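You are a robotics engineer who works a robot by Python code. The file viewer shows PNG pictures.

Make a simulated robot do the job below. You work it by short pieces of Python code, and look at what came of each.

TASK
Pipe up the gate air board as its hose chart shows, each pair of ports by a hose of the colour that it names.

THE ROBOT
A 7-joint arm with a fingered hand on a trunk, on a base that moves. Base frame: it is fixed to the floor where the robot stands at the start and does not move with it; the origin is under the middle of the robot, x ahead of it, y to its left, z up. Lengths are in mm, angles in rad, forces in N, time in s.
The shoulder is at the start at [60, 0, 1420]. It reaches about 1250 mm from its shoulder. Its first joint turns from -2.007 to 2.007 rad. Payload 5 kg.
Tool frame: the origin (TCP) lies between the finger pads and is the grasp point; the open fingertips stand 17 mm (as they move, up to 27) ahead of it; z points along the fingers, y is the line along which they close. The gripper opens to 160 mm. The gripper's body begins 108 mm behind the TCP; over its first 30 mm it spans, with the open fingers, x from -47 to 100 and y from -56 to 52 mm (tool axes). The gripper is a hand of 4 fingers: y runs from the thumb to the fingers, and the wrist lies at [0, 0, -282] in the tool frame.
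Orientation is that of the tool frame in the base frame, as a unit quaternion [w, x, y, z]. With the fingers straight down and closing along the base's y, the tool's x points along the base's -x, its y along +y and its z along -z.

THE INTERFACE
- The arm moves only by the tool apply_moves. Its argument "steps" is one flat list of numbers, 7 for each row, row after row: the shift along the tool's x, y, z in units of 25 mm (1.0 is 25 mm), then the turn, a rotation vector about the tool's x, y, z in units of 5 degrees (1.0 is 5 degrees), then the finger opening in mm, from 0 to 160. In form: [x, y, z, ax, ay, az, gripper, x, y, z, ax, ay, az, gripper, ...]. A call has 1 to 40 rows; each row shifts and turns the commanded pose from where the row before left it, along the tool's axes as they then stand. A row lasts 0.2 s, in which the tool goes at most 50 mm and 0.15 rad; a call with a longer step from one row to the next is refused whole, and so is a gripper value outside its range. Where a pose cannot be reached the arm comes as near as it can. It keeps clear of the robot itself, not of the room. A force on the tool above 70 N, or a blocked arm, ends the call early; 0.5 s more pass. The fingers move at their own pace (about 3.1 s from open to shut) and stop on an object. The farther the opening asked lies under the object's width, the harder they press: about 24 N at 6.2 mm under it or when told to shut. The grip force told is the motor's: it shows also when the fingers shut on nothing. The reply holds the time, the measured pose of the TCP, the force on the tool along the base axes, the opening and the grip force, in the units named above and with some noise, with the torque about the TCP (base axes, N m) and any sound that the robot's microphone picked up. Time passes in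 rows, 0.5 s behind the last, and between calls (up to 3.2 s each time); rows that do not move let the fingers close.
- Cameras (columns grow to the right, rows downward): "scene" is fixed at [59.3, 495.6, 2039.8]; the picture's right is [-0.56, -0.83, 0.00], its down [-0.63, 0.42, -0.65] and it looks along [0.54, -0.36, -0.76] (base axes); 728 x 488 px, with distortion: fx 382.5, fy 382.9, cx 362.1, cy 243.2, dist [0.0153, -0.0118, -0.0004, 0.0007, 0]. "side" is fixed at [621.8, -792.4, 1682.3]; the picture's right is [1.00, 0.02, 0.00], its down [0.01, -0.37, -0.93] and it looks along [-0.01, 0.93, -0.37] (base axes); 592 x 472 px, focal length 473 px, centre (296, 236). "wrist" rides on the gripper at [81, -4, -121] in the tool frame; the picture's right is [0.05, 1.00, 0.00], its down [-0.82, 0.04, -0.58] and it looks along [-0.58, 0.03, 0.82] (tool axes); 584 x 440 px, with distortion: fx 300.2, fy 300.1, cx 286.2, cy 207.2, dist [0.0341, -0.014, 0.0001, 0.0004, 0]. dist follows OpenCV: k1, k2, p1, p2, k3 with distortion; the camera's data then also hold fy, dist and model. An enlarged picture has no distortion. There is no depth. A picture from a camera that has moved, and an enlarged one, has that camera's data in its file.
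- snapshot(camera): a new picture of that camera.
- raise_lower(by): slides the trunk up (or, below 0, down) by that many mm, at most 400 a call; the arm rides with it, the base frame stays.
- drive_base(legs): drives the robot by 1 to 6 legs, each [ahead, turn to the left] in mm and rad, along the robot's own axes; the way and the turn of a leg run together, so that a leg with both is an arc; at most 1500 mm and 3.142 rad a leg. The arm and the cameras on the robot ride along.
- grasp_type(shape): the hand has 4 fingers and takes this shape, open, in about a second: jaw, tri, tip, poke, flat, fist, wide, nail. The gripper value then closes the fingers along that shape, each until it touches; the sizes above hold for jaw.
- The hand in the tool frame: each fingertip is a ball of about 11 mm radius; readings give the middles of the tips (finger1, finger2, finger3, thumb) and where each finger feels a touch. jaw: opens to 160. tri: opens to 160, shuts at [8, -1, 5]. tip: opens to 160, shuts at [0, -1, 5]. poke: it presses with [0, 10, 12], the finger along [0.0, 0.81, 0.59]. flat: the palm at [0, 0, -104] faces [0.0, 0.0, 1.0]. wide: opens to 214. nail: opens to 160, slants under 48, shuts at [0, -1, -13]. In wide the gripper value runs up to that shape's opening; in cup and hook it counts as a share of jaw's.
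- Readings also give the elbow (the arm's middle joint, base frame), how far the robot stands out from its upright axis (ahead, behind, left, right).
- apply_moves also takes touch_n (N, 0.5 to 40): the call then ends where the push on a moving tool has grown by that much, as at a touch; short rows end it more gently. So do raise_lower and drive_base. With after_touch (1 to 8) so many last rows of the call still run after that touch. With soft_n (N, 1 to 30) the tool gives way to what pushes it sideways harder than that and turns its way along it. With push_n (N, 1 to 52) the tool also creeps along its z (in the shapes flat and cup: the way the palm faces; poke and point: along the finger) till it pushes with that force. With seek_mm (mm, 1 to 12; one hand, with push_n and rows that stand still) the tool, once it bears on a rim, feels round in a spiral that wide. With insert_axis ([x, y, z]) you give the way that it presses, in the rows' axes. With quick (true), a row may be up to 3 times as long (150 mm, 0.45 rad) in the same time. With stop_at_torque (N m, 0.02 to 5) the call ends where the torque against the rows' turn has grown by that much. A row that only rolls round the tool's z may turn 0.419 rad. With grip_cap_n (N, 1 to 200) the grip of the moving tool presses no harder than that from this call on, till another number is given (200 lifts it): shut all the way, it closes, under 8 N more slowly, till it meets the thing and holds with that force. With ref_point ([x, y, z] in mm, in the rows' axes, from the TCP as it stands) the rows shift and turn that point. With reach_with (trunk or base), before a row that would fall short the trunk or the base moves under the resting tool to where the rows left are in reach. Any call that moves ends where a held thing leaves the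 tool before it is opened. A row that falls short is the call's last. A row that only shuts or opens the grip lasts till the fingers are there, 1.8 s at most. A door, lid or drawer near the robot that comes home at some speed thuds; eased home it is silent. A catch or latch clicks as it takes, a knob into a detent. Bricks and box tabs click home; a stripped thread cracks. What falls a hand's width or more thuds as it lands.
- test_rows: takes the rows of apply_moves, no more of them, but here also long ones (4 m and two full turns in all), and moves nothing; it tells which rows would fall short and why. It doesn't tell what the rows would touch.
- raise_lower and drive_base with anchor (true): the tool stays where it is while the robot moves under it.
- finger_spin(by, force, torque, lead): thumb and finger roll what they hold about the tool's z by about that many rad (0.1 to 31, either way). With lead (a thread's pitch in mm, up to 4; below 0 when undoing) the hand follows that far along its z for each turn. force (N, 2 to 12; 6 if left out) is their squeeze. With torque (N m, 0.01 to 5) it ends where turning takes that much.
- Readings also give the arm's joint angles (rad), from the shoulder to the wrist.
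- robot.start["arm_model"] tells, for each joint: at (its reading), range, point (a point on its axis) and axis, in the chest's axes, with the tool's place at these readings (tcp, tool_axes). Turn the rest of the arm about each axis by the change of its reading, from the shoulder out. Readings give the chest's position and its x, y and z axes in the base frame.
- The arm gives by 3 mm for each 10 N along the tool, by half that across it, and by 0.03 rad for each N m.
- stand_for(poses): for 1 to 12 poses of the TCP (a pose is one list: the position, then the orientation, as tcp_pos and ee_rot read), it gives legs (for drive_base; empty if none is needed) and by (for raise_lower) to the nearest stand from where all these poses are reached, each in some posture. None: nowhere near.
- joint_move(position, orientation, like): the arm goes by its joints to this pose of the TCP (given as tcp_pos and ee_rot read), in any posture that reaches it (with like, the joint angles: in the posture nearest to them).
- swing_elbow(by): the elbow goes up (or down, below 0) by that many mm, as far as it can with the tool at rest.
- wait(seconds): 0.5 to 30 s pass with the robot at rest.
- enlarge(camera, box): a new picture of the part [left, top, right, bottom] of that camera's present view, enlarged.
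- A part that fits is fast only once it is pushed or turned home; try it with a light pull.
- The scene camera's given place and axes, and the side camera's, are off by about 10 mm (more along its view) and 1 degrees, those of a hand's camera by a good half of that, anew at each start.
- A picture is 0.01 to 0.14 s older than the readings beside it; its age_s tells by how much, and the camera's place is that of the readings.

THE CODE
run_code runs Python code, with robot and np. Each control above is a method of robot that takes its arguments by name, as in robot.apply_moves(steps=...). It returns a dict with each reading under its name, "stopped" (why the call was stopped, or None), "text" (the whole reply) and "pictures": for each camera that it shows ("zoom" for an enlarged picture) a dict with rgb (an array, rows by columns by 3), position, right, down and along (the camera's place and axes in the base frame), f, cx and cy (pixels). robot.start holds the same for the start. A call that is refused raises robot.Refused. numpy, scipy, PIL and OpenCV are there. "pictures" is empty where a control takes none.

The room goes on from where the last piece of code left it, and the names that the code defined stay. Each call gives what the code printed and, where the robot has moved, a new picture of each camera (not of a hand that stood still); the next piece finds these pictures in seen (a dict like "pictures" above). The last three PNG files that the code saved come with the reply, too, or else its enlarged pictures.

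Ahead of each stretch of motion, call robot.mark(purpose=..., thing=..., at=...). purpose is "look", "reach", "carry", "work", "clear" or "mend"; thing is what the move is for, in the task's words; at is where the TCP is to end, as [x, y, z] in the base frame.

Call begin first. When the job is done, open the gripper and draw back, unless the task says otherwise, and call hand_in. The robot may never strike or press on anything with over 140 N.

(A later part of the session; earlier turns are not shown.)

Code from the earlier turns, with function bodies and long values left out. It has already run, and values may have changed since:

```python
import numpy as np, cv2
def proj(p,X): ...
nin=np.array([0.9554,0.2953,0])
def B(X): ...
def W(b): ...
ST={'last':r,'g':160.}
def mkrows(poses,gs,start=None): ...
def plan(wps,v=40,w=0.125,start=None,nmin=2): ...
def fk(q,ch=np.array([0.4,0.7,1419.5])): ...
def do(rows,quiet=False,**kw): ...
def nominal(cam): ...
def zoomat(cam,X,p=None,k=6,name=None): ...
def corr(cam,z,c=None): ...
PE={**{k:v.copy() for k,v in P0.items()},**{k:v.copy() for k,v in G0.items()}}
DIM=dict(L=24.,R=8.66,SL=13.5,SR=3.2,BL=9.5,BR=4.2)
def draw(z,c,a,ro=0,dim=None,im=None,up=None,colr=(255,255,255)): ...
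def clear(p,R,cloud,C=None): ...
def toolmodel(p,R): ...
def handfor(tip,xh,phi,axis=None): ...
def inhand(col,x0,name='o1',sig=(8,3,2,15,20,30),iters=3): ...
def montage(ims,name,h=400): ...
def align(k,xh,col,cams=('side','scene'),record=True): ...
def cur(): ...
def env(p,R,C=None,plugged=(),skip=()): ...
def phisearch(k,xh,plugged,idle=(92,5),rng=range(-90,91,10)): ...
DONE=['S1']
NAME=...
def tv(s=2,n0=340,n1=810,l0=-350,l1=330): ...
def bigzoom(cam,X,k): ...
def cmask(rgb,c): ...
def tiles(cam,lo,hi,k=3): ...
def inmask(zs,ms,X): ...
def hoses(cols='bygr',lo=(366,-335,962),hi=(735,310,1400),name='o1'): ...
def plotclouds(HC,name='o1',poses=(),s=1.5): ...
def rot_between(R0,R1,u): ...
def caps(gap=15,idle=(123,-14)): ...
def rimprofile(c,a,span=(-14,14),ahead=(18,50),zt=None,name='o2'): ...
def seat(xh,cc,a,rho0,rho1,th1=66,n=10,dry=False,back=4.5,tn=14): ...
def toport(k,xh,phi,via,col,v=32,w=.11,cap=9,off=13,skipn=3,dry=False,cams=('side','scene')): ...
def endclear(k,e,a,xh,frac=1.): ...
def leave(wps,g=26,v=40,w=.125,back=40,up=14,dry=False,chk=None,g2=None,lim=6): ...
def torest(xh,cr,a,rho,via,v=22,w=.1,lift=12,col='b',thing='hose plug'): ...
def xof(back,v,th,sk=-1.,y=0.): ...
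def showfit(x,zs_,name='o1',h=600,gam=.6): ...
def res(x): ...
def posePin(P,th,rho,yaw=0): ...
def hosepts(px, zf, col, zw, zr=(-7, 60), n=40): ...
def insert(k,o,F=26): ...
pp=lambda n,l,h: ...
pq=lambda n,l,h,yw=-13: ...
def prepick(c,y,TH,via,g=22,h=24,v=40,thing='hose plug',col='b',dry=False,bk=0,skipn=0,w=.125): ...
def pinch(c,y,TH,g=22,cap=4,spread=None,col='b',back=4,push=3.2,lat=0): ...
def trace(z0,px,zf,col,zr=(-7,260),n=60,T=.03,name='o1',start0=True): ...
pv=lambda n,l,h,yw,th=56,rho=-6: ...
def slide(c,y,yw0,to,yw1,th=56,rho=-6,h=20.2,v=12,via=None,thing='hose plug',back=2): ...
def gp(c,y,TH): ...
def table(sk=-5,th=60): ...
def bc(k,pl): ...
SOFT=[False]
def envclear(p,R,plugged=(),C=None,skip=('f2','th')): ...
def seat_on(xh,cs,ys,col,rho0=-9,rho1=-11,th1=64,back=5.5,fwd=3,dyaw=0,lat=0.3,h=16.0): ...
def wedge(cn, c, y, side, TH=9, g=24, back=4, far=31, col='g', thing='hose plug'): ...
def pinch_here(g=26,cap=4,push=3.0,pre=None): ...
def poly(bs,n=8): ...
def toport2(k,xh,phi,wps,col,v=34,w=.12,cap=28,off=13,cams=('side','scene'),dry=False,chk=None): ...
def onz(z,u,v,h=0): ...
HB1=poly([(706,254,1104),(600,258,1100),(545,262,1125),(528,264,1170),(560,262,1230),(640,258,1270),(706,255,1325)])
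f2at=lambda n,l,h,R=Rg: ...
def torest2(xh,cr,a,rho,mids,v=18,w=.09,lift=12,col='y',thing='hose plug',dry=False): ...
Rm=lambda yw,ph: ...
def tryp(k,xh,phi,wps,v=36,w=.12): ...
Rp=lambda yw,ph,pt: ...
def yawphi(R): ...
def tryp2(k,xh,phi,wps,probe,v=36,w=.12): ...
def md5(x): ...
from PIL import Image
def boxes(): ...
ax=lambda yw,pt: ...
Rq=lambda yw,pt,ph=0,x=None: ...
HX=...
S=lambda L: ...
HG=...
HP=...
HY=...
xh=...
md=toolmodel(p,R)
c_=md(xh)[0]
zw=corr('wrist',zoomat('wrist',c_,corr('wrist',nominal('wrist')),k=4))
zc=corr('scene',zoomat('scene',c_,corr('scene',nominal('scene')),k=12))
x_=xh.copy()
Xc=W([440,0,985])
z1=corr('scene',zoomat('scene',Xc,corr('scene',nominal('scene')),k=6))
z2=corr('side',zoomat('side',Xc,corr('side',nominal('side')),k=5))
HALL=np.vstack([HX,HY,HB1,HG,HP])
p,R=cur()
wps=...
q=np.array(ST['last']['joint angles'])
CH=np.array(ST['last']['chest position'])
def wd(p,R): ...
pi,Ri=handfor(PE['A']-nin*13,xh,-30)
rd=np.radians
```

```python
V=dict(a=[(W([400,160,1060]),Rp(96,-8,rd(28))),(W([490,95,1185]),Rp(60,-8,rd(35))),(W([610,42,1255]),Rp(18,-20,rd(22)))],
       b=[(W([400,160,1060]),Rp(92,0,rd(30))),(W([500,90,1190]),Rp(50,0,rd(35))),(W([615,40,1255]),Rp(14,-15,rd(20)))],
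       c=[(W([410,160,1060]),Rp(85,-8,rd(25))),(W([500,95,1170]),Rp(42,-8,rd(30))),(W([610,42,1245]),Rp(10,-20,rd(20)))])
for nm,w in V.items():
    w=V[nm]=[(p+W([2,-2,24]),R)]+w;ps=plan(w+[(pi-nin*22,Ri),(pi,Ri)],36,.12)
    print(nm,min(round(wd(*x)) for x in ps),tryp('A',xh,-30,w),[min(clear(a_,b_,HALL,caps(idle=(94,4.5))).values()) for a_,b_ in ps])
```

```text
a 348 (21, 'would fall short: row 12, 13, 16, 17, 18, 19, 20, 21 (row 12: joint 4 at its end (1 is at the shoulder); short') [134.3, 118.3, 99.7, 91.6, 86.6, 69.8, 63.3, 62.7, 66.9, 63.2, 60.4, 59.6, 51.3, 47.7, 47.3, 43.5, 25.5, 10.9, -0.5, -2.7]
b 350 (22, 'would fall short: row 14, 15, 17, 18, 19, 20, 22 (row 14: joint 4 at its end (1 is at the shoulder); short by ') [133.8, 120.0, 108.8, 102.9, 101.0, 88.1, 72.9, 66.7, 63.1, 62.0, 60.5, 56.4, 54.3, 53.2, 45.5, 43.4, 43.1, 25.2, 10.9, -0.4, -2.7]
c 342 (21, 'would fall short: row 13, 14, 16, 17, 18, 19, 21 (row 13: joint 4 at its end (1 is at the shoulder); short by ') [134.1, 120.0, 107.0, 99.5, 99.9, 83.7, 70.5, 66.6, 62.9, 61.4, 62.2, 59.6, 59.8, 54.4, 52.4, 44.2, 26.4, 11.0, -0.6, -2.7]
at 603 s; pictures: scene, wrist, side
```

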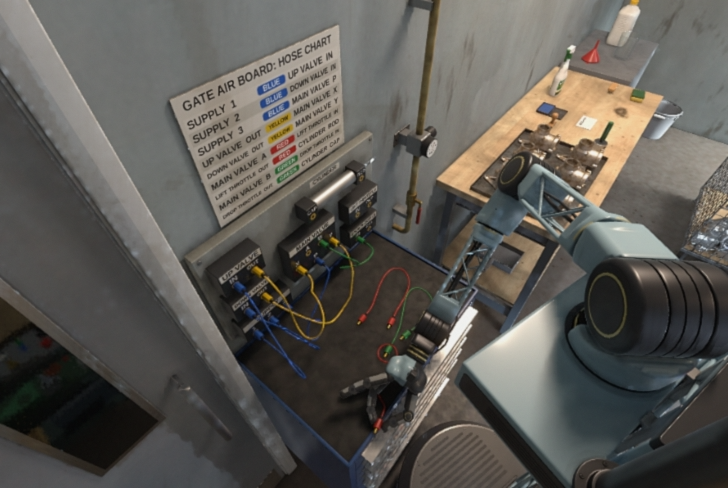

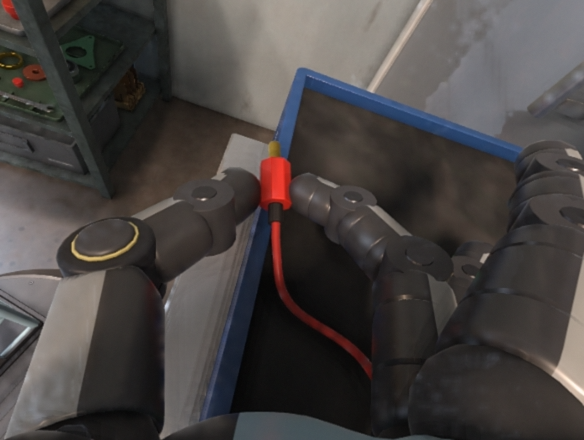

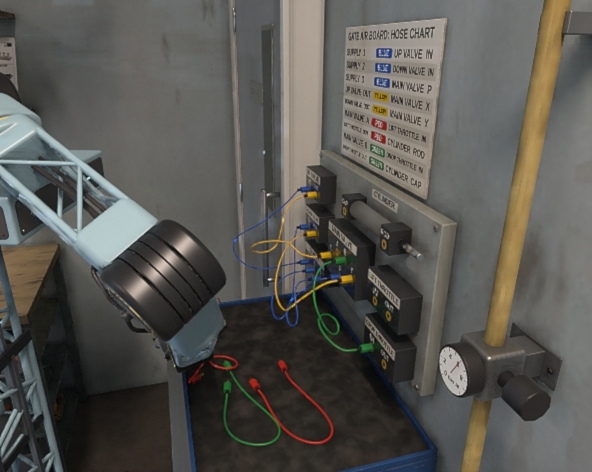

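```python
import itertools
res_=[]
for pt1,yw2,pt2,yw3,pt3,ph3 in itertools.product((30,45),(70,50),(35,50),(35,15),(20,35),(-5,-25)):
    w=[(p+W([2,-2,24]),R),(W([410,155,1060]),Rp(94,-5,rd(pt1))),(W([520,85,1165]),Rp(yw2,ph3/3,rd(pt2))),(W([630,42,1240]),Rp(yw3,ph3,rd(pt3)))]
    ps=plan(w+[(pi-nin*22,Ri),(pi,Ri)],36,.12);m=min(wd(*x) for x in ps)
    if m<362: continue
    n_,t=tryp('A',xh,-30,w);h=min(min(clear(a_,b_,HALL,caps(idle=(94,4.5))).values()) for a_,b_ in ps[:-4])
    print((pt1,yw2,pt2,yw3,pt3,ph3),round(m),n_,h,t[:90])
```

```text
1, 22 (row 16: joint 5 at its end (1 is at the 
(30, 70, 35, 35, 35, -5) 403 23 -4.2 would fall short: row 17, 18, 19, 20, 21, 23 (row 17: joint 5 at its end (1 is at the shou
(30, 70, 35, 35, 35, -25) 399 22 2.5 would fall short: row 16, 17, 18, 19, 20, 21, 22 (row 16: joint 5 at its end (1 is at the 
(30, 70, 35, 15, 20, -5) 388 24 10.3 would fall short: row 17, 18, 19, 20, 21, 22, 24 (row 17: joint 5 at its end (1 is at the 
(30, 70, 35, 15, 20, -25) 373 22 22.8 would fall short: row 16, 17, 18, 19, 20, 21, 22 (row 16: joint 4, 5 at its end (1 is at t
(30, 70, 35, 15, 35, -5) 387 24 10.5 would fall short: row 17, 18, 19, 20, 21, 22, 24 (row 17: joint 5 at its end (1 is at the 
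(30, 70, 35, 15, 35, -25) 373 22 23.0 would fall short: row 16, 17, 18, 19, 20, 21, 22 (row 16: joint 4, 5 at its end (1 is at t
(30, 70, 50, 35, 20, -5) 403 23 -4.2 would fall short: row 17, 18, 19, 20, 21, 23 (row 17: joint 5 at its end (1 is at the shou
(30, 70, 50, 35, 20, -25) 400 22 2.5 would fall short: row 16, 17, 18, 19, 20, 21, 22 (row 16: joint 5 at its end (1 is at the 
(30, 70, 50, 35, 35, -5) 403 23 -4.2 would fall short: row 17, 18, 19, 20, 21, 23 (row 17: joint 5 at its end (1 is at the shou
(30, 70, 50, 35, 35, -25) 399 22 2.5 would fall short: row 16, 17, 18, 19, 20, 21, 22 (row 16: joint 5 at its end (1 is at the 
(30, 70, 50, 15, 20, -5) 387 24 10.4 would fall short: row 17, 18, 19, 20, 21, 22, 24 (row 17: joint 5 at its end (1 is at the 
(30, 70, 50, 15, 20, -25) 373 22 22.9 would fall short: row 16, 17, 18, 19, 20, 21, 22 (row 16: joint 4, 5 at its end (1 is at t
(30, 70, 50, 15, 35, -5) 387 24 10.5 would fall short: row 17, 18, 19, 20, 21, 22, 24 (row 17: joint 5 at its end (1 is at the 
(30, 70, 50, 15, 35, -25) 373 22 23.0 would fall short: row 16, 17, 18, 19, 20, 21, 22 (row 16: joint 4, 5 at its end (1 is at t
(30, 50, 35, 35, 20, -5) 403 23 -5.0 would fall short: row 17, 18, 19, 20, 21, 23 (row 17: joint 5 at its end (1 is at the shou
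(30, 50, 35, 35, 20, -25) 397 22 6.9 would fall short: row 16, 17, 18, 19, 20, 21, 22 (row 16: joint 5 at its end (1 is at the 
(30, 50, 35, 35, 35, -5) 403 23 -5.0 would fall short: row 17, 18, 19, 20, 21, 23 (row 17: joint 5 at its end (1 is at the shou
(30, 50, 35, 35, 35, -25) 396 22 7.1 would fall short: row 16, 17, 18, 19, 20, 21, 22 (row 16: joint 5 at its end (1 is at the 
(30, 50, 35, 15, 20, -5) 385 23 10.3 would fall short: row 16, 17, 18, 19, 20, 21, 23 (row 16: joint 5 at its end (1 is at the 
(30, 50, 35, 15, 20, -25) 369 21 30.3 would fall short: row 15, 16, 17, 18, 19, 20, 21 (row 15: joint 4, 5 at its end (1 is at t
(30, 50, 35, 15, 35, -5) 385 23 10.5 would fall short: row 16, 17, 18, 19, 20, 21, 23 (row 16: joint 5 at its end (1 is at the 
(30, 50, 35, 15, 35, -25) 369 21 30.4 would fall short: row 15, 16, 17, 18, 19, 20, 21 (row 15: joint 4, 5 at its end (1 is at t
(30, 50, 50, 35, 20, -5) 403 23 -5.0 would fall short: row 17, 18, 19, 20, 21, 23 (row 17: joint 5 at its end (1 is at the shou
(30, 50, 50, 35, 20, -25) 396 22 6.9 would fall short: row 16, 17, 18, 19, 20, 21, 22 (row 16: joint 5 at its end (1 is at the 
(30, 50, 50, 35, 35, -5) 403 23 -5.0 would fall short: row 17, 18, 19, 20, 21, 23 (row 17: joint 5 at its end (1 is at the shou
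(30, 50, 50, 35, 35, -25) 396 22 7.1 would fall short: row 16, 17, 18, 19, 20, 21, 22 (row 16: joint 5 at its end (1 is at the 
(30, 50, 50, 15, 20, -5) 385 23 10.3 would fall short: row 16, 17, 18, 19, 20, 21, 23 (row 16: joint 5 at its end (1 is at the 
(30, 50, 50, 15, 20, -25) 369 21 30.3 would fall short: row 15, 16, 17, 18, 19, 20, 21 (row 15: joint 4, 5 at its end (1 is at t
(30, 50, 50, 15, 35, -5) 385 23 10.5 would fall short: row 16, 17, 18, 19, 20, 21, 23 (row 16: joint 5 at its end (1 is at the 
(30, 50, 50, 15, 35, -25) 369 21 30.4 would fall short: row 15, 16, 17, 18, 19, 20, 21 (row 15: joint 4, 5 at its end (1 is at t
(45, 70, 35, 35, 20, -5) 403 23 -4.1 would fall short: row 17, 18, 19, 20, 21, 23 (row 17: joint 5 at its end (1 is at the shou
(45, 70, 35, 35, 20, -25) 400 22 2.4 would fall short: row 16, 17, 18, 19, 20, 21, 22 (row 16: joint 5 at its end (1 is at the 
(45, 70, 35, 35, 35, -5) 403 23 -4.1 would fall short: row 17, 18, 19, 20, 21, 23 (row 17: joint 5 at its end (1 is at the shou
(45, 70, 35, 35, 35, -25) 399 22 2.4 would fall short: row 16, 17, 18, 19, 20, 21, 22 (row 16: joint 5 at its end (1 is at the 
(45, 70, 35, 15, 20, -5) 388 24 10.3 would fall short: row 17, 18, 19, 20, 21, 22, 24 (row 17: joint 5 at its end (1 is at the 
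(45, 70, 35, 15, 20, -25) 373 22 22.8 would fall short: row 16, 17, 18, 19, 20, 21, 22 (row 16: joint 4, 5 at its end (1 is at t
(45, 70, 35, 15, 35, -5) 387 24 10.5 would fall short: row 17, 18, 19, 20, 21, 22, 24 (row 17: joint 5 at its end (1 is at the 
(45, 70, 35, 15, 35, -25) 373 22 23.0 would fall short: row 16, 17, 18, 19, 20, 21, 22 (row 16: joint 4, 5 at its end (1 is at t
(45, 70, 50, 35, 20, -5) 403 23 -4.1 would fall short: row 17, 18, 19, 20, 21, 23 (row 17: joint 5 at its end (1 is at the shou
(45, 70, 50, 35, 20, -25) 400 22 2.5 would fall short: row 16, 17, 18, 19, 20, 21, 22 (row 16: joint 5 at its end (1 is at the 
(45, 70, 50, 35, 35, -5) 403 23 -4.1 would fall short: row 17, 18, 19, 20, 21, 23 (row 17: joint 5 at its end (1 is at the shou
(45, 70, 50, 35, 35, -25) 399 22 2.5 would fall short: row 16, 17, 18, 19, 20, 21, 22 (row 16: joint 5 at its end (1 is at the 
(45, 70, 50, 15, 20, -5) 387 24 10.4 would fall short: row 17, 18, 19, 20, 21, 22, 24 (row 17: joint 5 at its end (1 is at the 
(45, 70, 50, 15, 20, -25) 373 22 22.9 would fall short: row 16, 17, 18, 19, 20, 22 (row 16: joint 4, 5 at its end (1 is at the s
(45, 70, 50, 15, 35, -5) 387 24 10.5 would fall short: row 17, 18, 19, 20, 21, 22, 24 (row 17: joint 5 at its end (1 is at the 
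(45, 70, 50, 15, 35, -25) 373 22 23.0 would fall short: row 16, 17, 18, 19, 20, 21, 22 (row 16: joint 4, 5 at its end (1 is at t
(45, 50, 35, 35, 20, -5) 403 23 -5.1 would fall short: row 17, 18, 19, 20, 21, 23 (row 17: joint 5 at its end (1 is at the shou
(45, 50, 35, 35, 20, -25) 397 22 7.0 would fall short: row 16, 17, 18, 19, 20, 21, 22 (row 16: joint 5 at its end (1 is at the 
(45, 50, 35, 35, 35, -5) 403 23 -5.1 would fall short: row 17, 18, 19, 20, 21, 23 (row 17: joint 5 at its end (1 is at the shou
(45, 50, 35, 35, 35, -25) 396 22 7.2 would fall short: row 16, 17, 18, 19, 20, 21, 22 (row 16: joint 5 at its end (1 is at the 
(45, 50, 35, 15, 20, -5) 385 23 10.3 would fall short: row 16, 17, 18, 19, 20, 21, 23 (row 16: joint 5 at its end (1 is at the 
(45, 50, 35, 15, 20, -25) 369 21 30.3 would fall short: row 15, 16, 17, 18, 19, 20, 21 (row 15: joint 4, 5 at its end (1 is at t
(45, 50, 35, 15, 35, -5) 385 23 10.5 would fall short: row 16, 17, 18, 19, 20, 21, 23 (row 16: joint 5 at its end (1 is at the 
(45, 50, 35, 15, 35, -25) 369 21 30.4 would fall short: row 15, 16, 17, 18, 19, 20, 21 (row 15: joint 4, 5 at its end (1 is at t
(45, 50, 50, 35, 20, -5) 403 23 -5.1 would fall short: row 17, 18, 19, 20, 21, 23 (row 17: joint 5 at its end (1 is at the shou
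(45, 50, 50, 35, 20, -25) 396 22 7.0 would fall short: row 16, 17, 18, 19, 20, 21, 22 (row 16: joint 5 at its end (1 is at the 
(45, 50, 50, 35, 35, -5) 403 23 -5.1 would fall short: row 17, 18, 19, 20, 21, 23 (row 17: joint 5 at its end (1 is at the shou
(45, 50, 50, 35, 35, -25) 396 22 7.2 would fall short: row 16, 17, 18, 19, 20, 21, 22 (row 16: joint 5 at its end (1 is at the 
(45, 50, 50, 15, 20, -5) 385 23 10.3 would fall short: row 16, 17, 18, 19, 20, 21, 23 (row 16: joint 5 at its end (1 is at the 
(45, 50, 50, 15, 20, -25) 369 21 30.3 would fall short: row 15, 16, 17, 18, 19, 20, 21 (row 15: joint 4, 5 at its end (1 is at t
(45, 50, 50, 15, 35, -5) 385 23 10.5 would fall short: row 16, 17, 18, 19, 20, 21, 23 (row 16: joint 5 at its end (1 is at the 
(45, 50, 50, 15, 35, -25) 369 21 30.4 would fall short: row 15, 16, 17, 18, 19, 20, 21 (row 15: joint 4, 5 at its end (1 is at t
at 603 s; pictures: scene, wrist, side
```

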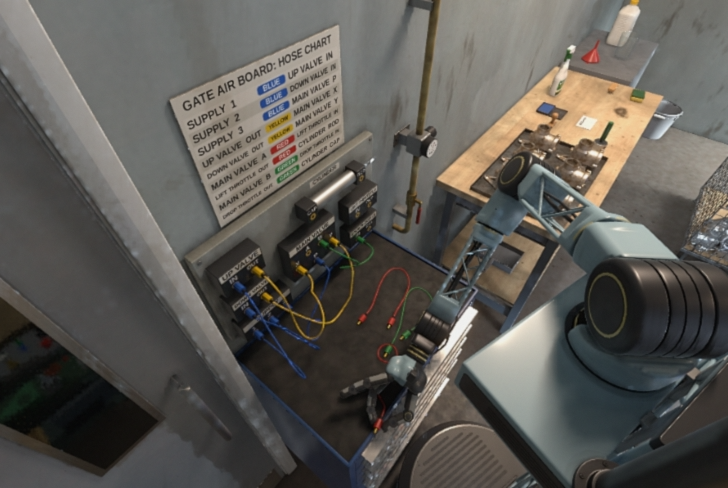

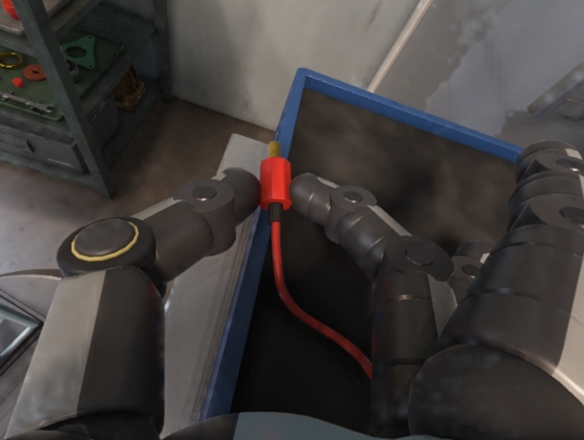

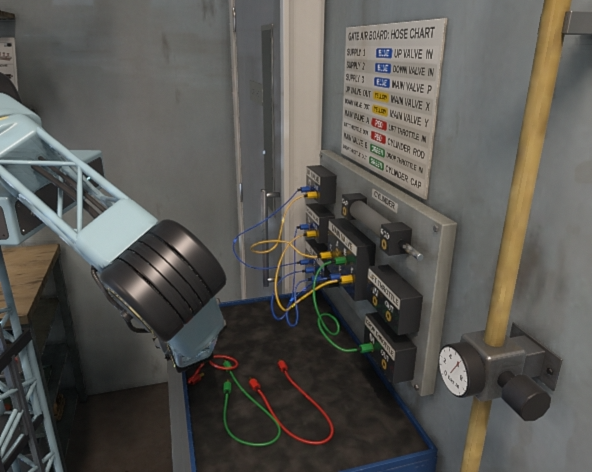

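```python
print(B(Rp(0,0,20)[:,2]).round(2),B(Rp(0,0,0)[:,2]).round(2))
for pt1,yw2,pt2,yw3,pt3 in [(25,55,30,15,15),(35,55,35,15,20),(20,50,20,15,10)]:
    w=[(p+W([2,-2,24]),R),(W([410,155,1060]),Rp(94,-5,pt1)),(W([515,88,1175]),Rp(yw2,-8,pt2)),(W([625,42,1245]),Rp(yw3,-24,pt3))]
    ps=plan(w+[(pi-nin*22,Ri),(pi,Ri)],36,.12);m=min(wd(*x) for x in ps)
    n_,t=tryp('A',xh,-30,w);h=[min(clear(a_,b_,HALL,caps(idle=(94,4.5))).values()) for a_,b_ in ps];V[pt1]=w
    print((pt1,yw2,pt2,yw3,pt3),round(m),n_,h,t[:90])
```

```text
[ 0.65  0.04 -0.75] [ 0.87  0.   -0.49]
(25, 55, 30, 15, 15) 373 24 [133.7, 120.9, 111.3, 104.0, 99.0, 95.8, 95.4, 79.2, 57.0, 44.9, 50.6, 50.1, 47.5, 47.6, 50.7, 45.0, 44.3, 42.2, 31.2, 19.6, 10.0, -0.3, -2.7] every row is in reach fingertips at the last pose, as now bent (base frame): [[707.0, 152.
(35, 55, 35, 15, 20) 385 26 [133.6, 121.5, 113.3, 107.2, 102.8, 98.5, 94.9, 92.5, 84.8, 68.1, 47.2, 45.4, 53.7, 49.9, 48.8, 51.2, 43.6, 43.3, 43.9, 36.8, 26.5, 17.3, 9.5, -0.3, -2.7] every row is in reach fingertips at the last pose, as now bent (base frame): [[708.0, 152.
(20, 50, 20, 15, 10) 360 23 [133.7, 120.6, 109.8, 101.7, 96.7, 94.5, 87.1, 69.0, 53.1, 50.9, 51.7, 50.8, 47.9, 47.6, 50.8, 43.6, 43.4, 35.6, 21.8, 10.3, -0.3, -2.7] every row is in reach fingertips at the last pose, as now bent (base frame): [[707.0, 152.
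at 603 s; pictures: scene, wrist, side
```

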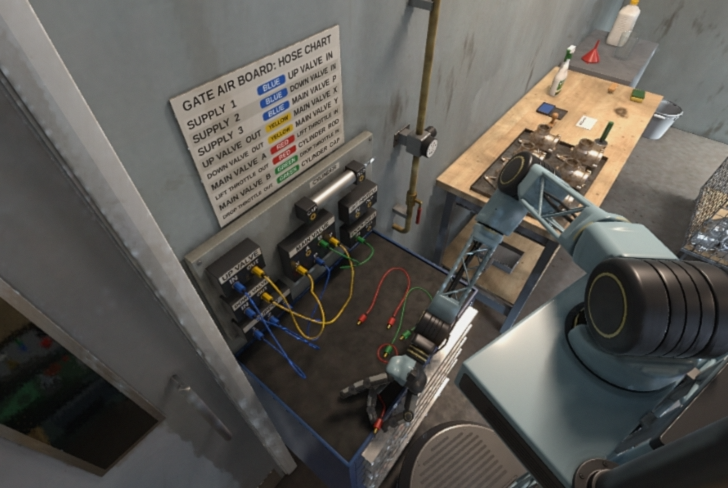

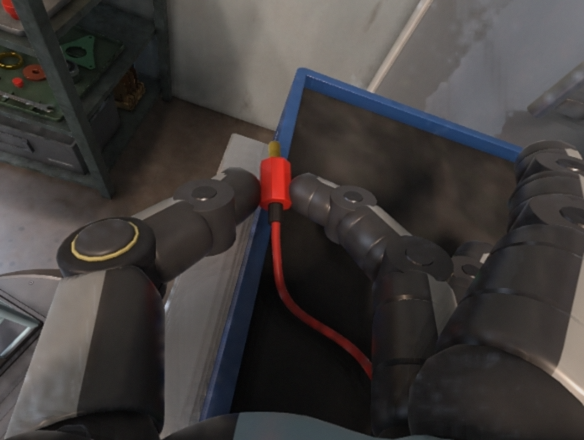

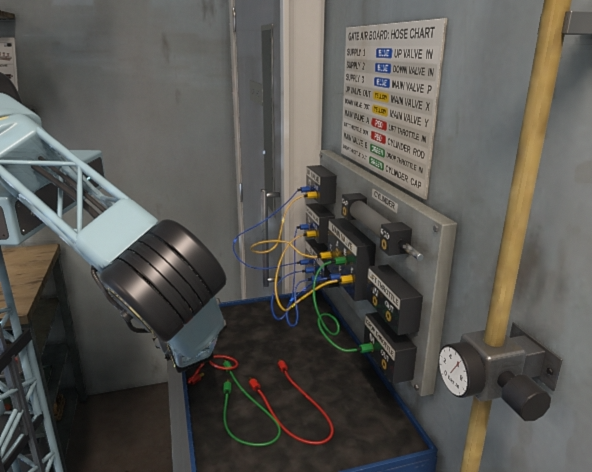

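```python
o=toport2('A',xh,-31,V[25],'r',v=36)
```

```text
23 min 22 (12.6, 'th/X') [7.9, 23.9, 37.1, 43.2, 48.2, 55.2, 67.7, 87.3, 110.4, 93.0, 70.1, 51.2, 44.5, 48.4, 39.4, 40.5, 41.0, 44.5, 44.7, 33.5, 23.6, 16.1, 12.6]
stopped: None | B [ 691.4   30.6 1233. ]
{'time': 608.0, 'tcp_pos': [651.0, 235.0, 1233.0], 'ft_force': [-0.2, -0.6, -0.3], 'wrist_torque': [0.03, -0.01, -0.02], 'width': 10.7, 'grasp_force': 11.0, 'fingertips': [[30.9, 92.8, 6.0], [0.1, 15.0, 5.4], [-30.4, 94.0, 4.8], [0.6, -17.1, 3.6]], 'joint angles': [0.532, 1.798, 1.093, 2.306, -0.012, -1.74, -0.182], 'elbow': [493.3, -212.7, 1456.4]}
['touch: [-, [-0.3, 9.4, 5.1], -, [-1.1, -6.8, 5.0]]', "joints allow a turn about the tool's z of: [0.175, -5.76]", 'stops so far: 1, the hardest at 77 N']
err [ 0.3 -0.8 -0.1] [ 0.08  0.11 -0.01]
in hand [ 1.9  0.3  9.9 53.1 -2.5 19.5] fit 71 tip [ 726.7   28.4 1232.7] pitch 7.6 yaw 2.4
wrist ring off [-0.4  0.9] q 0.71; side ring off [ 0.1 -0.2] q 0.2; scene ring off [-0.1  0. ] q 0.63; side depth -0.8 score 0.44 lever 0.88; scene depth 5.0 score 0.77 lever 0.03; 
port - tip [13.1  0.4 -3.5] depth shift -0.8
at 608 s; pictures: scene, wrist, side, o1.png, o2.png
```

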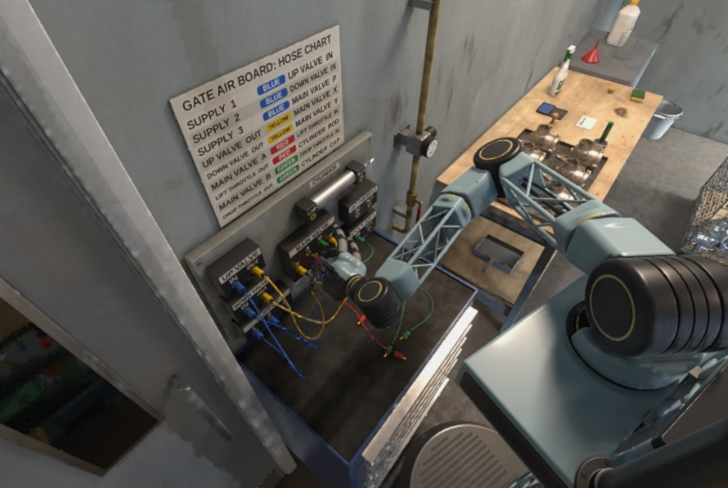

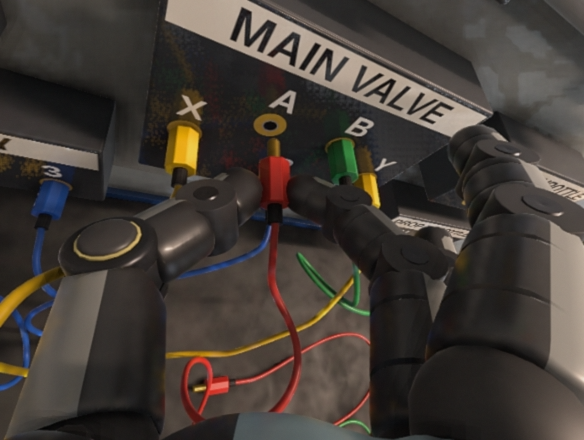

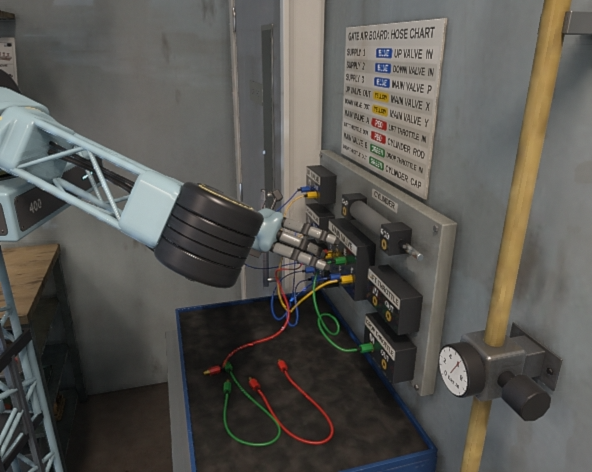

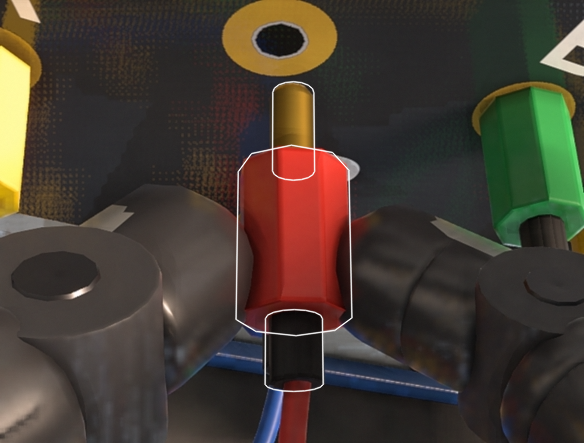

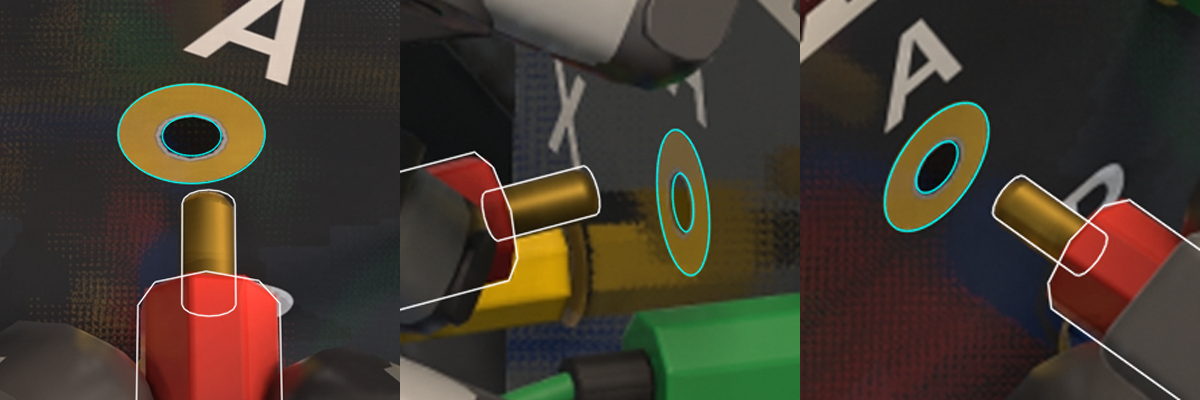

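```python
xh,e,a=o;SOFT[0]=False;C=caps(gap=12,idle=(93,6))
for th,sk in ((53,-2.5),(55,-4.5),(57,-5.5),(57,-7)):
    for phi in (-31,-35,-38,-41,-44):
        x_=xh.copy();x_[3]=th;x_[4]=sk;p_,R_=handfor(PE['A']+nin*DIM['SL'],x_,phi);ee=env(p_,R_,C,DONE,skip=('f2','th'))
        print(th,sk,phi,{k:ee[k] for k in('f1','th','f2')},B(p_+R_@[30.9,92.8,6]).round(1))
SOFT[0]=True
z=corr('wrist',zoomat('wrist',W([735,-20,1270]),corr('wrist',nominal('wrist')),k=1.6));im=z['rgb'].copy()
for l_ in range(-85,60,10):
    u=proj(z,W([740.2,l_,1293]));cv2.circle(im,(int(u[0]),int(u[1])),1,(0,255,0),-1)
Image.fromarray(cv2.resize(im,None,fx=2,fy=2)).save('o1.png')
```

```text
53 -2.5 -31 {'f1': (-7.8, 'main'), 'th': (4.4, 'X'), 'f2': (16.1, 'B')} [ 738.5  -41.6 1296.3]
53 -2.5 -35 {'f1': (-2.7, 'main'), 'th': (2.1, 'X'), 'f2': (17.9, 'B')} [ 738.5  -36.8 1301. ]
53 -2.5 -38 {'f1': (0.9, 'main'), 'th': (0.5, 'X'), 'f2': (19.2, 'B')} [ 738.5  -33.  1304.4]
53 -2.5 -41 {'f1': (4.4, 'main'), 'th': (-1.0, 'X'), 'f2': (20.4, 'B')} [ 738.5  -29.1 1307.5]
53 -2.5 -44 {'f1': (6.1, 'cap'), 'th': (-2.4, 'X'), 'f2': (21.5, 'B')} [ 738.5  -24.9 1310.5]
55 -4.5 -31 {'f1': (-7.4, 'main'), 'th': (4.9, 'X'), 'f2': (14.5, 'B')} [ 734.3  -45.  1292.9]
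55 -4.5 -35 {'f1': (-5.1, 'main'), 'th': (2.5, 'X'), 'f2': (16.4, 'B')} [ 734.3  -40.5 1297.9]
55 -4.5 -38 {'f1': (-2.0, 'main'), 'th': (0.8, 'X'), 'f2': (17.8, 'B')} [ 734.3  -36.8 1301.5]
55 -4.5 -41 {'f1': (1.6, 'main'), 'th': (-0.8, 'X'), 'f2': (19.1, 'B')} [ 734.3  -33.  1304.8]
55 -4.5 -44 {'f1': (5.1, 'main'), 'th': (-2.3, 'X'), 'f2': (20.3, 'B')} [ 734.3  -29.  1308. ]
57 -5.5 -31 {'f1': (-5.7, 'main'), 'th': (5.2, 'X'), 'f2': (13.0, 'B')} [ 731.8  -47.  1290.7]
57 -5.5 -35 {'f1': (-4.6, 'main'), 'th': (2.8, 'X'), 'f2': (15.4, 'B')} [ 731.8  -42.6 1295.9]
57 -5.5 -38 {'f1': (-2.7, 'main'), 'th': (1.0, 'X'), 'f2': (16.7, 'B')} [ 731.8  -39.1 1299.5]
57 -5.5 -41 {'f1': (0.1, 'main'), 'th': (-0.6, 'X'), 'f2': (18.0, 'B')} [ 731.8  -35.3 1303. ]
57 -5.5 -44 {'f1': (3.5, 'main'), 'th': (-2.1, 'X'), 'f2': (19.3, 'B')} [ 731.8  -31.5 1306.3]
57 -7 -31 {'f1': (-3.2, 'main'), 'th': (6.0, 'X'), 'f2': (12.2, 'B')} [ 729.3  -49.3 1287.8]
57 -7 -35 {'f1': (-3.2, 'main'), 'th': (3.4, 'X'), 'f2': (14.6, 'B')} [ 729.3  -45.1 1293.1]
57 -7 -38 {'f1': (-2.2, 'main'), 'th': (1.6, 'X'), 'f2': (16.0, 'B')} [ 729.3  -41.8 1296.9]
57 -7 -41 {'f1': (0.0, 'main'), 'th': (-0.1, 'X'), 'f2': (17.3, 'B')} [ 729.3  -38.2 1300.5]
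57 -7 -44 {'f1': (2.3, 'main'), 'th': (-1.8, 'X'), 'f2': (18.6, 'B')} [ 729.3  -34.4 1303.9]
at 608 s; pictures: o1.png
```

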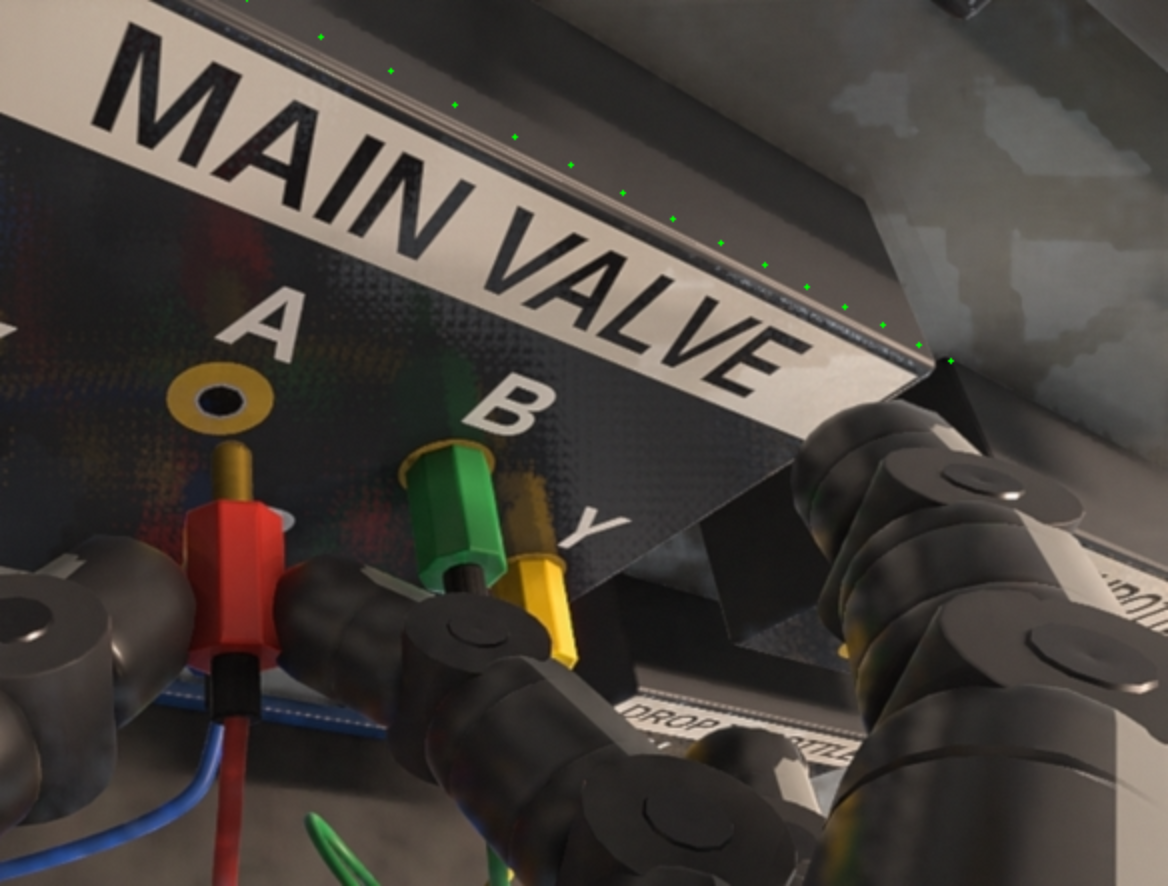

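```python
def square(k,o,phi,col,off=6,cams=('side','scene'),sk=0):
    xh,e,a=o;p,R=cur();c,a_,_,_=toolmodel(p,R)(xh);tip=c+a_*(12+DIM['SL']);x_=xh.copy();x_[4]+=sk
    p1,R1=handfor(tip+W([e[0]-off,e[1],e[2]]),x_,phi)
    robot.mark(purpose='work',thing='line the hose plug up with '+NAME[k],at=[float(x) for x in p1])
    ps=plan([(p1,R1)],v=6,w=.07,start=(p,R));ps+=[ps[-1]];r=do(mkrows(ps,[0]*len(ps),start=(p,R)),grip_cap_n=28)
    xh=inhand(col,xh,sig=(4,2,3,10,8,30));e,a,dx=align(k,xh,col,cams=cams);return xh,e,a
o=square('A',o,-36,'r',off=7)
```

```text
stopped: None | B [ 698.1   32.  1232.3]
{'time': 609.4, 'tcp_pos': [657.0, 238.3, 1232.3], 'ft_force': [-1.4, -0.3, 0.3], 'wrist_torque': [0.01, 0.02, 0.0], 'width': 10.9, 'grasp_force': 10.9, 'fingertips': [[29.4, 93.7, 3.7], [0.1, 15.0, 5.4], [-30.4, 94.0, 4.8], [0.6, -17.1, 3.6]], 'joint angles': [0.45, 1.789, 1.169, 2.248, 0.175, -1.848, -0.304], 'elbow': [510.3, -175.6, 1464.6]}
['touch: [-, [-0.1, 9.2, 4.8], -, [-1.1, -7.5, 5.1]]', "joints allow a turn about the tool's z of: [0.175, -5.934]", 'stops so far: 1, the hardest at 77 N']
in hand [ 1.9  0.7 10.  52.1 -3.5 44. ] fit 85 tip [ 733.    29.3 1228.5] pitch 0.0 yaw 1.1
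wrist ring off [-0.3  0.4] q 0.62; side ring off [-1.5  5.2] q 0.19; scene ring off [-0.1  0.1] q 0.56; side depth 1.2 score 0.23 lever 0.88; scene depth -4.0 score 0.3 lever 0.09; 
port - tip [6.2 0.4 2.5] depth shift 1.2
at 609 s; pictures: scene, wrist, side, o1.png, o2.png
```

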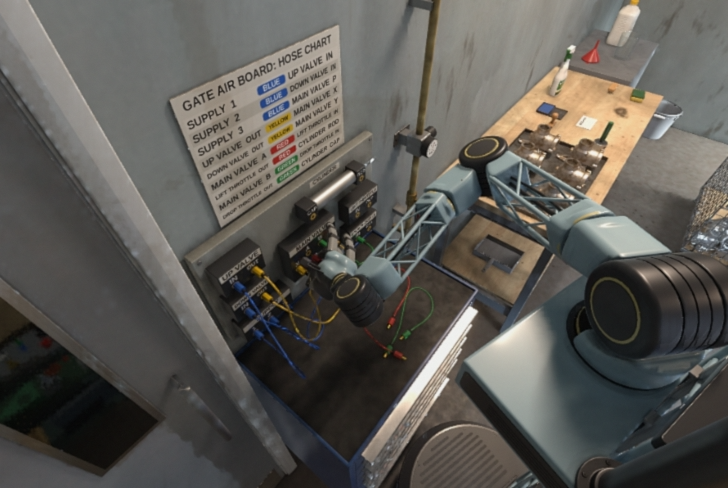

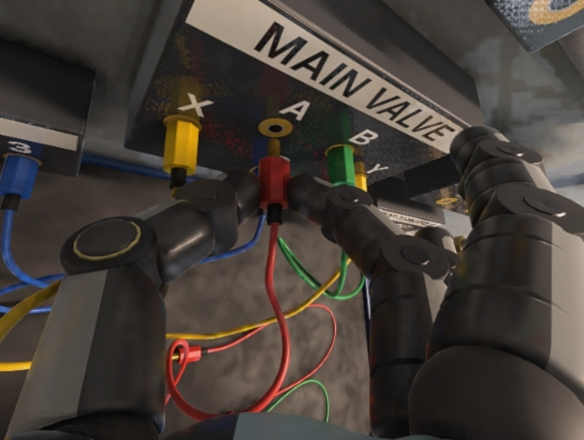

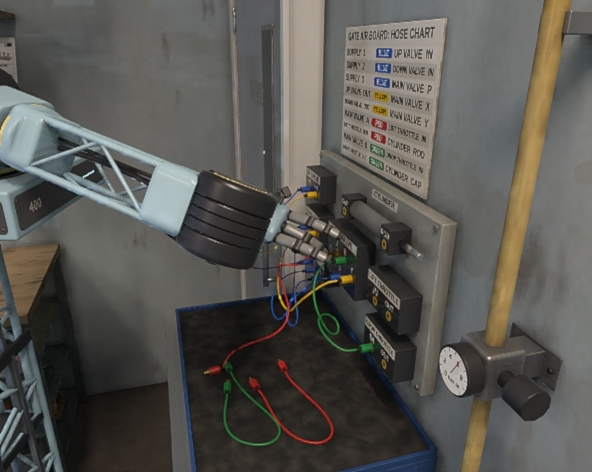

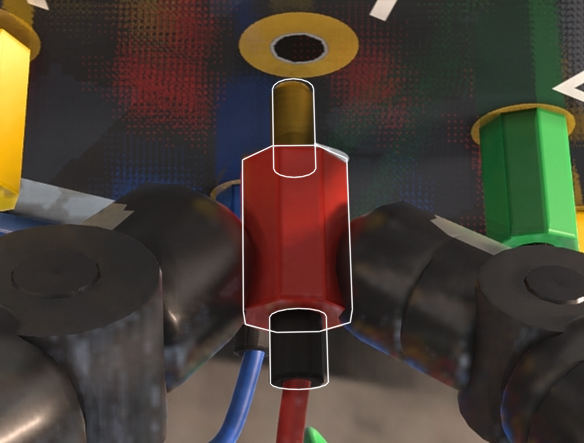

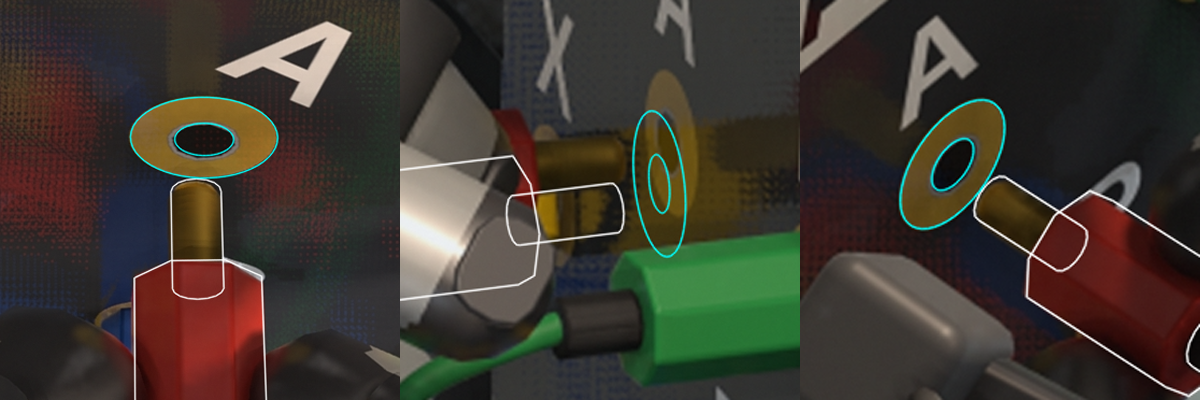

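```python
o=(o[0],np.array([6.6,.3,2.1]),o[2])
r=insert('A',o,F=22)
```

```text
{'f2': (6.4, 'main'), 'th': (1.0, 'X'), 'f1': (-0.3, 'main'), 'f3': (27.7, 'main'), 'cam': (64.4, 'UO'), 'palm': (64.9, 'UO')}
stopped: stopped in row 11: the force on the tool changed by as much as was asked; the commanded pose now lies on the row's line, as far along as the tool got | B [ 713.1   34.8 1233.7]
{'time': 612.1, 'tcp_pos': [670.5, 245.4, 1233.7], 'ft_force': [-0.9, -1.7, -2.0], 'wrist_torque': [0.03, -0.01, -0.05], 'width': 10.8, 'grasp_force': 24.4, 'fingertips': [[30.0, 94.5, 3.8], [-0.2, 14.7, 5.1], [-30.5, 95.3, 5.8], [0.3, -15.7, 3.3]], 'joint angles': [0.433, 1.787, 1.189, 2.211, 0.194, -1.841, -0.305], 'elbow': [514.7, -167.2, 1463.3]}
['touch: [-, [0.4, 9.3, 5.5], -, [-0.5, -7.6, 4.2]]', "joints allow a turn about the tool's z of: [0.175, -5.934]", 'stops so far: 1, the hardest at 77 N', "stopped in row 11: the force on the tool changed by as much as was asked; the commanded pose now lies on the row's line, as far along as the tool got"]
stem in by 8.2
stopped: None | B [ 719.4   32.9 1232.7]
{'time': 613.6, 'tcp_pos': [677.0, 245.5, 1232.7], 'ft_force': [-9.0, -5.6, -2.9], 'wrist_torque': [0.02, -0.01, -0.08], 'width': 11.7, 'grasp_force': 24.1, 'fingertips': [[30.1, 94.2, 5.4], [-0.2, 14.7, 5.1], [-30.8, 93.7, 5.7], [-0.1, -15.5, 2.6]], 'joint angles': [0.429, 1.784, 1.194, 2.192, 0.202, -1.829, -0.309], 'elbow': [519.8, -162.9, 1466.7]}
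['mean force: [-10.67, -4.62, -1.15]', 'touch: [-, [0.0, 8.3, 4.6], -, [0.2, -6.2, 3.9]]', "joints allow a turn about the tool's z of: [0.175, -5.934]", 'heard: snap', 'stops so far: 1, the hardest at 77 N']
['S1', 'S2', 'DI', 'UI', 'P', 'S3', 'Y', 'DO', 'B', 'TI', 'X', 'UO', 'A']
at 614 s; pictures: scene, wrist, side, o2.png
```

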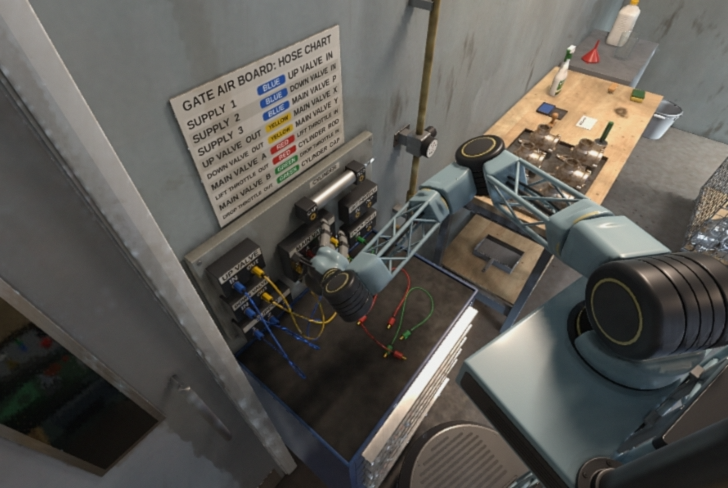

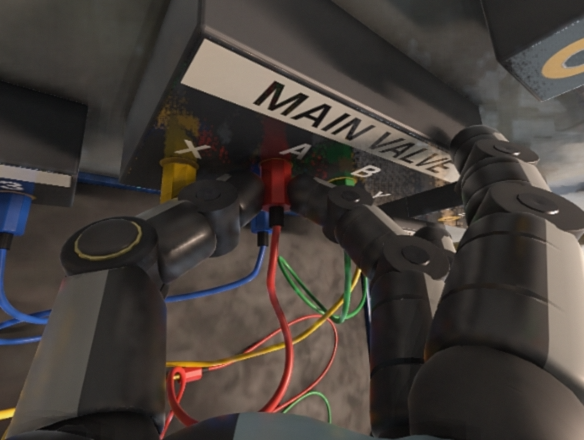

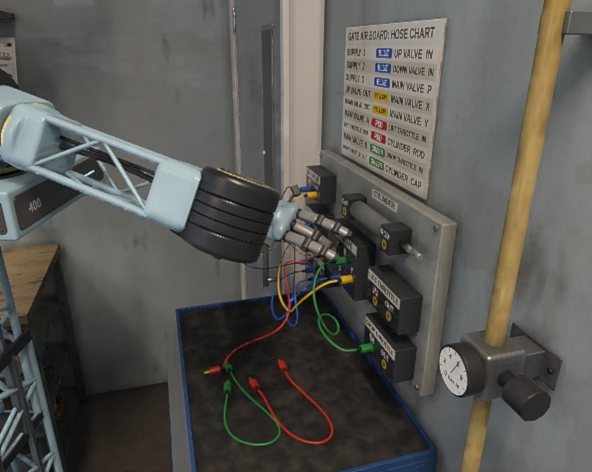

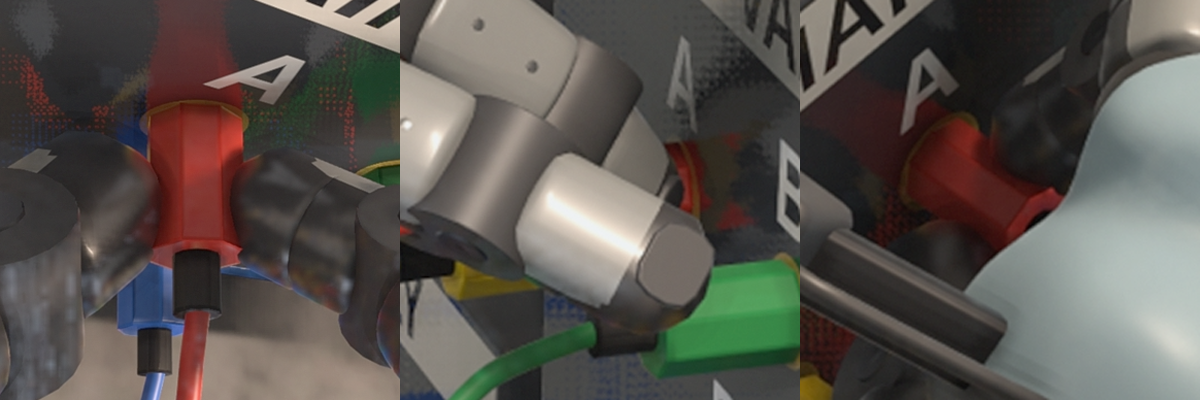

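```python
tv(s=2.5,n0=340,n1=720,l0=-330,l1=130)
Xc=W([540,0,1060])
zs2=corr('side',zoomat('side',Xc,corr('side',nominal('side')),k=3));Image.fromarray(cv2.resize(zs2['rgb'],None,fx=1.6,fy=1.6,interpolation=cv2.INTER_CUBIC)).save('o3.png')
```

```text
at 614 s; pictures: o1.png, o2.png, o3.png
```

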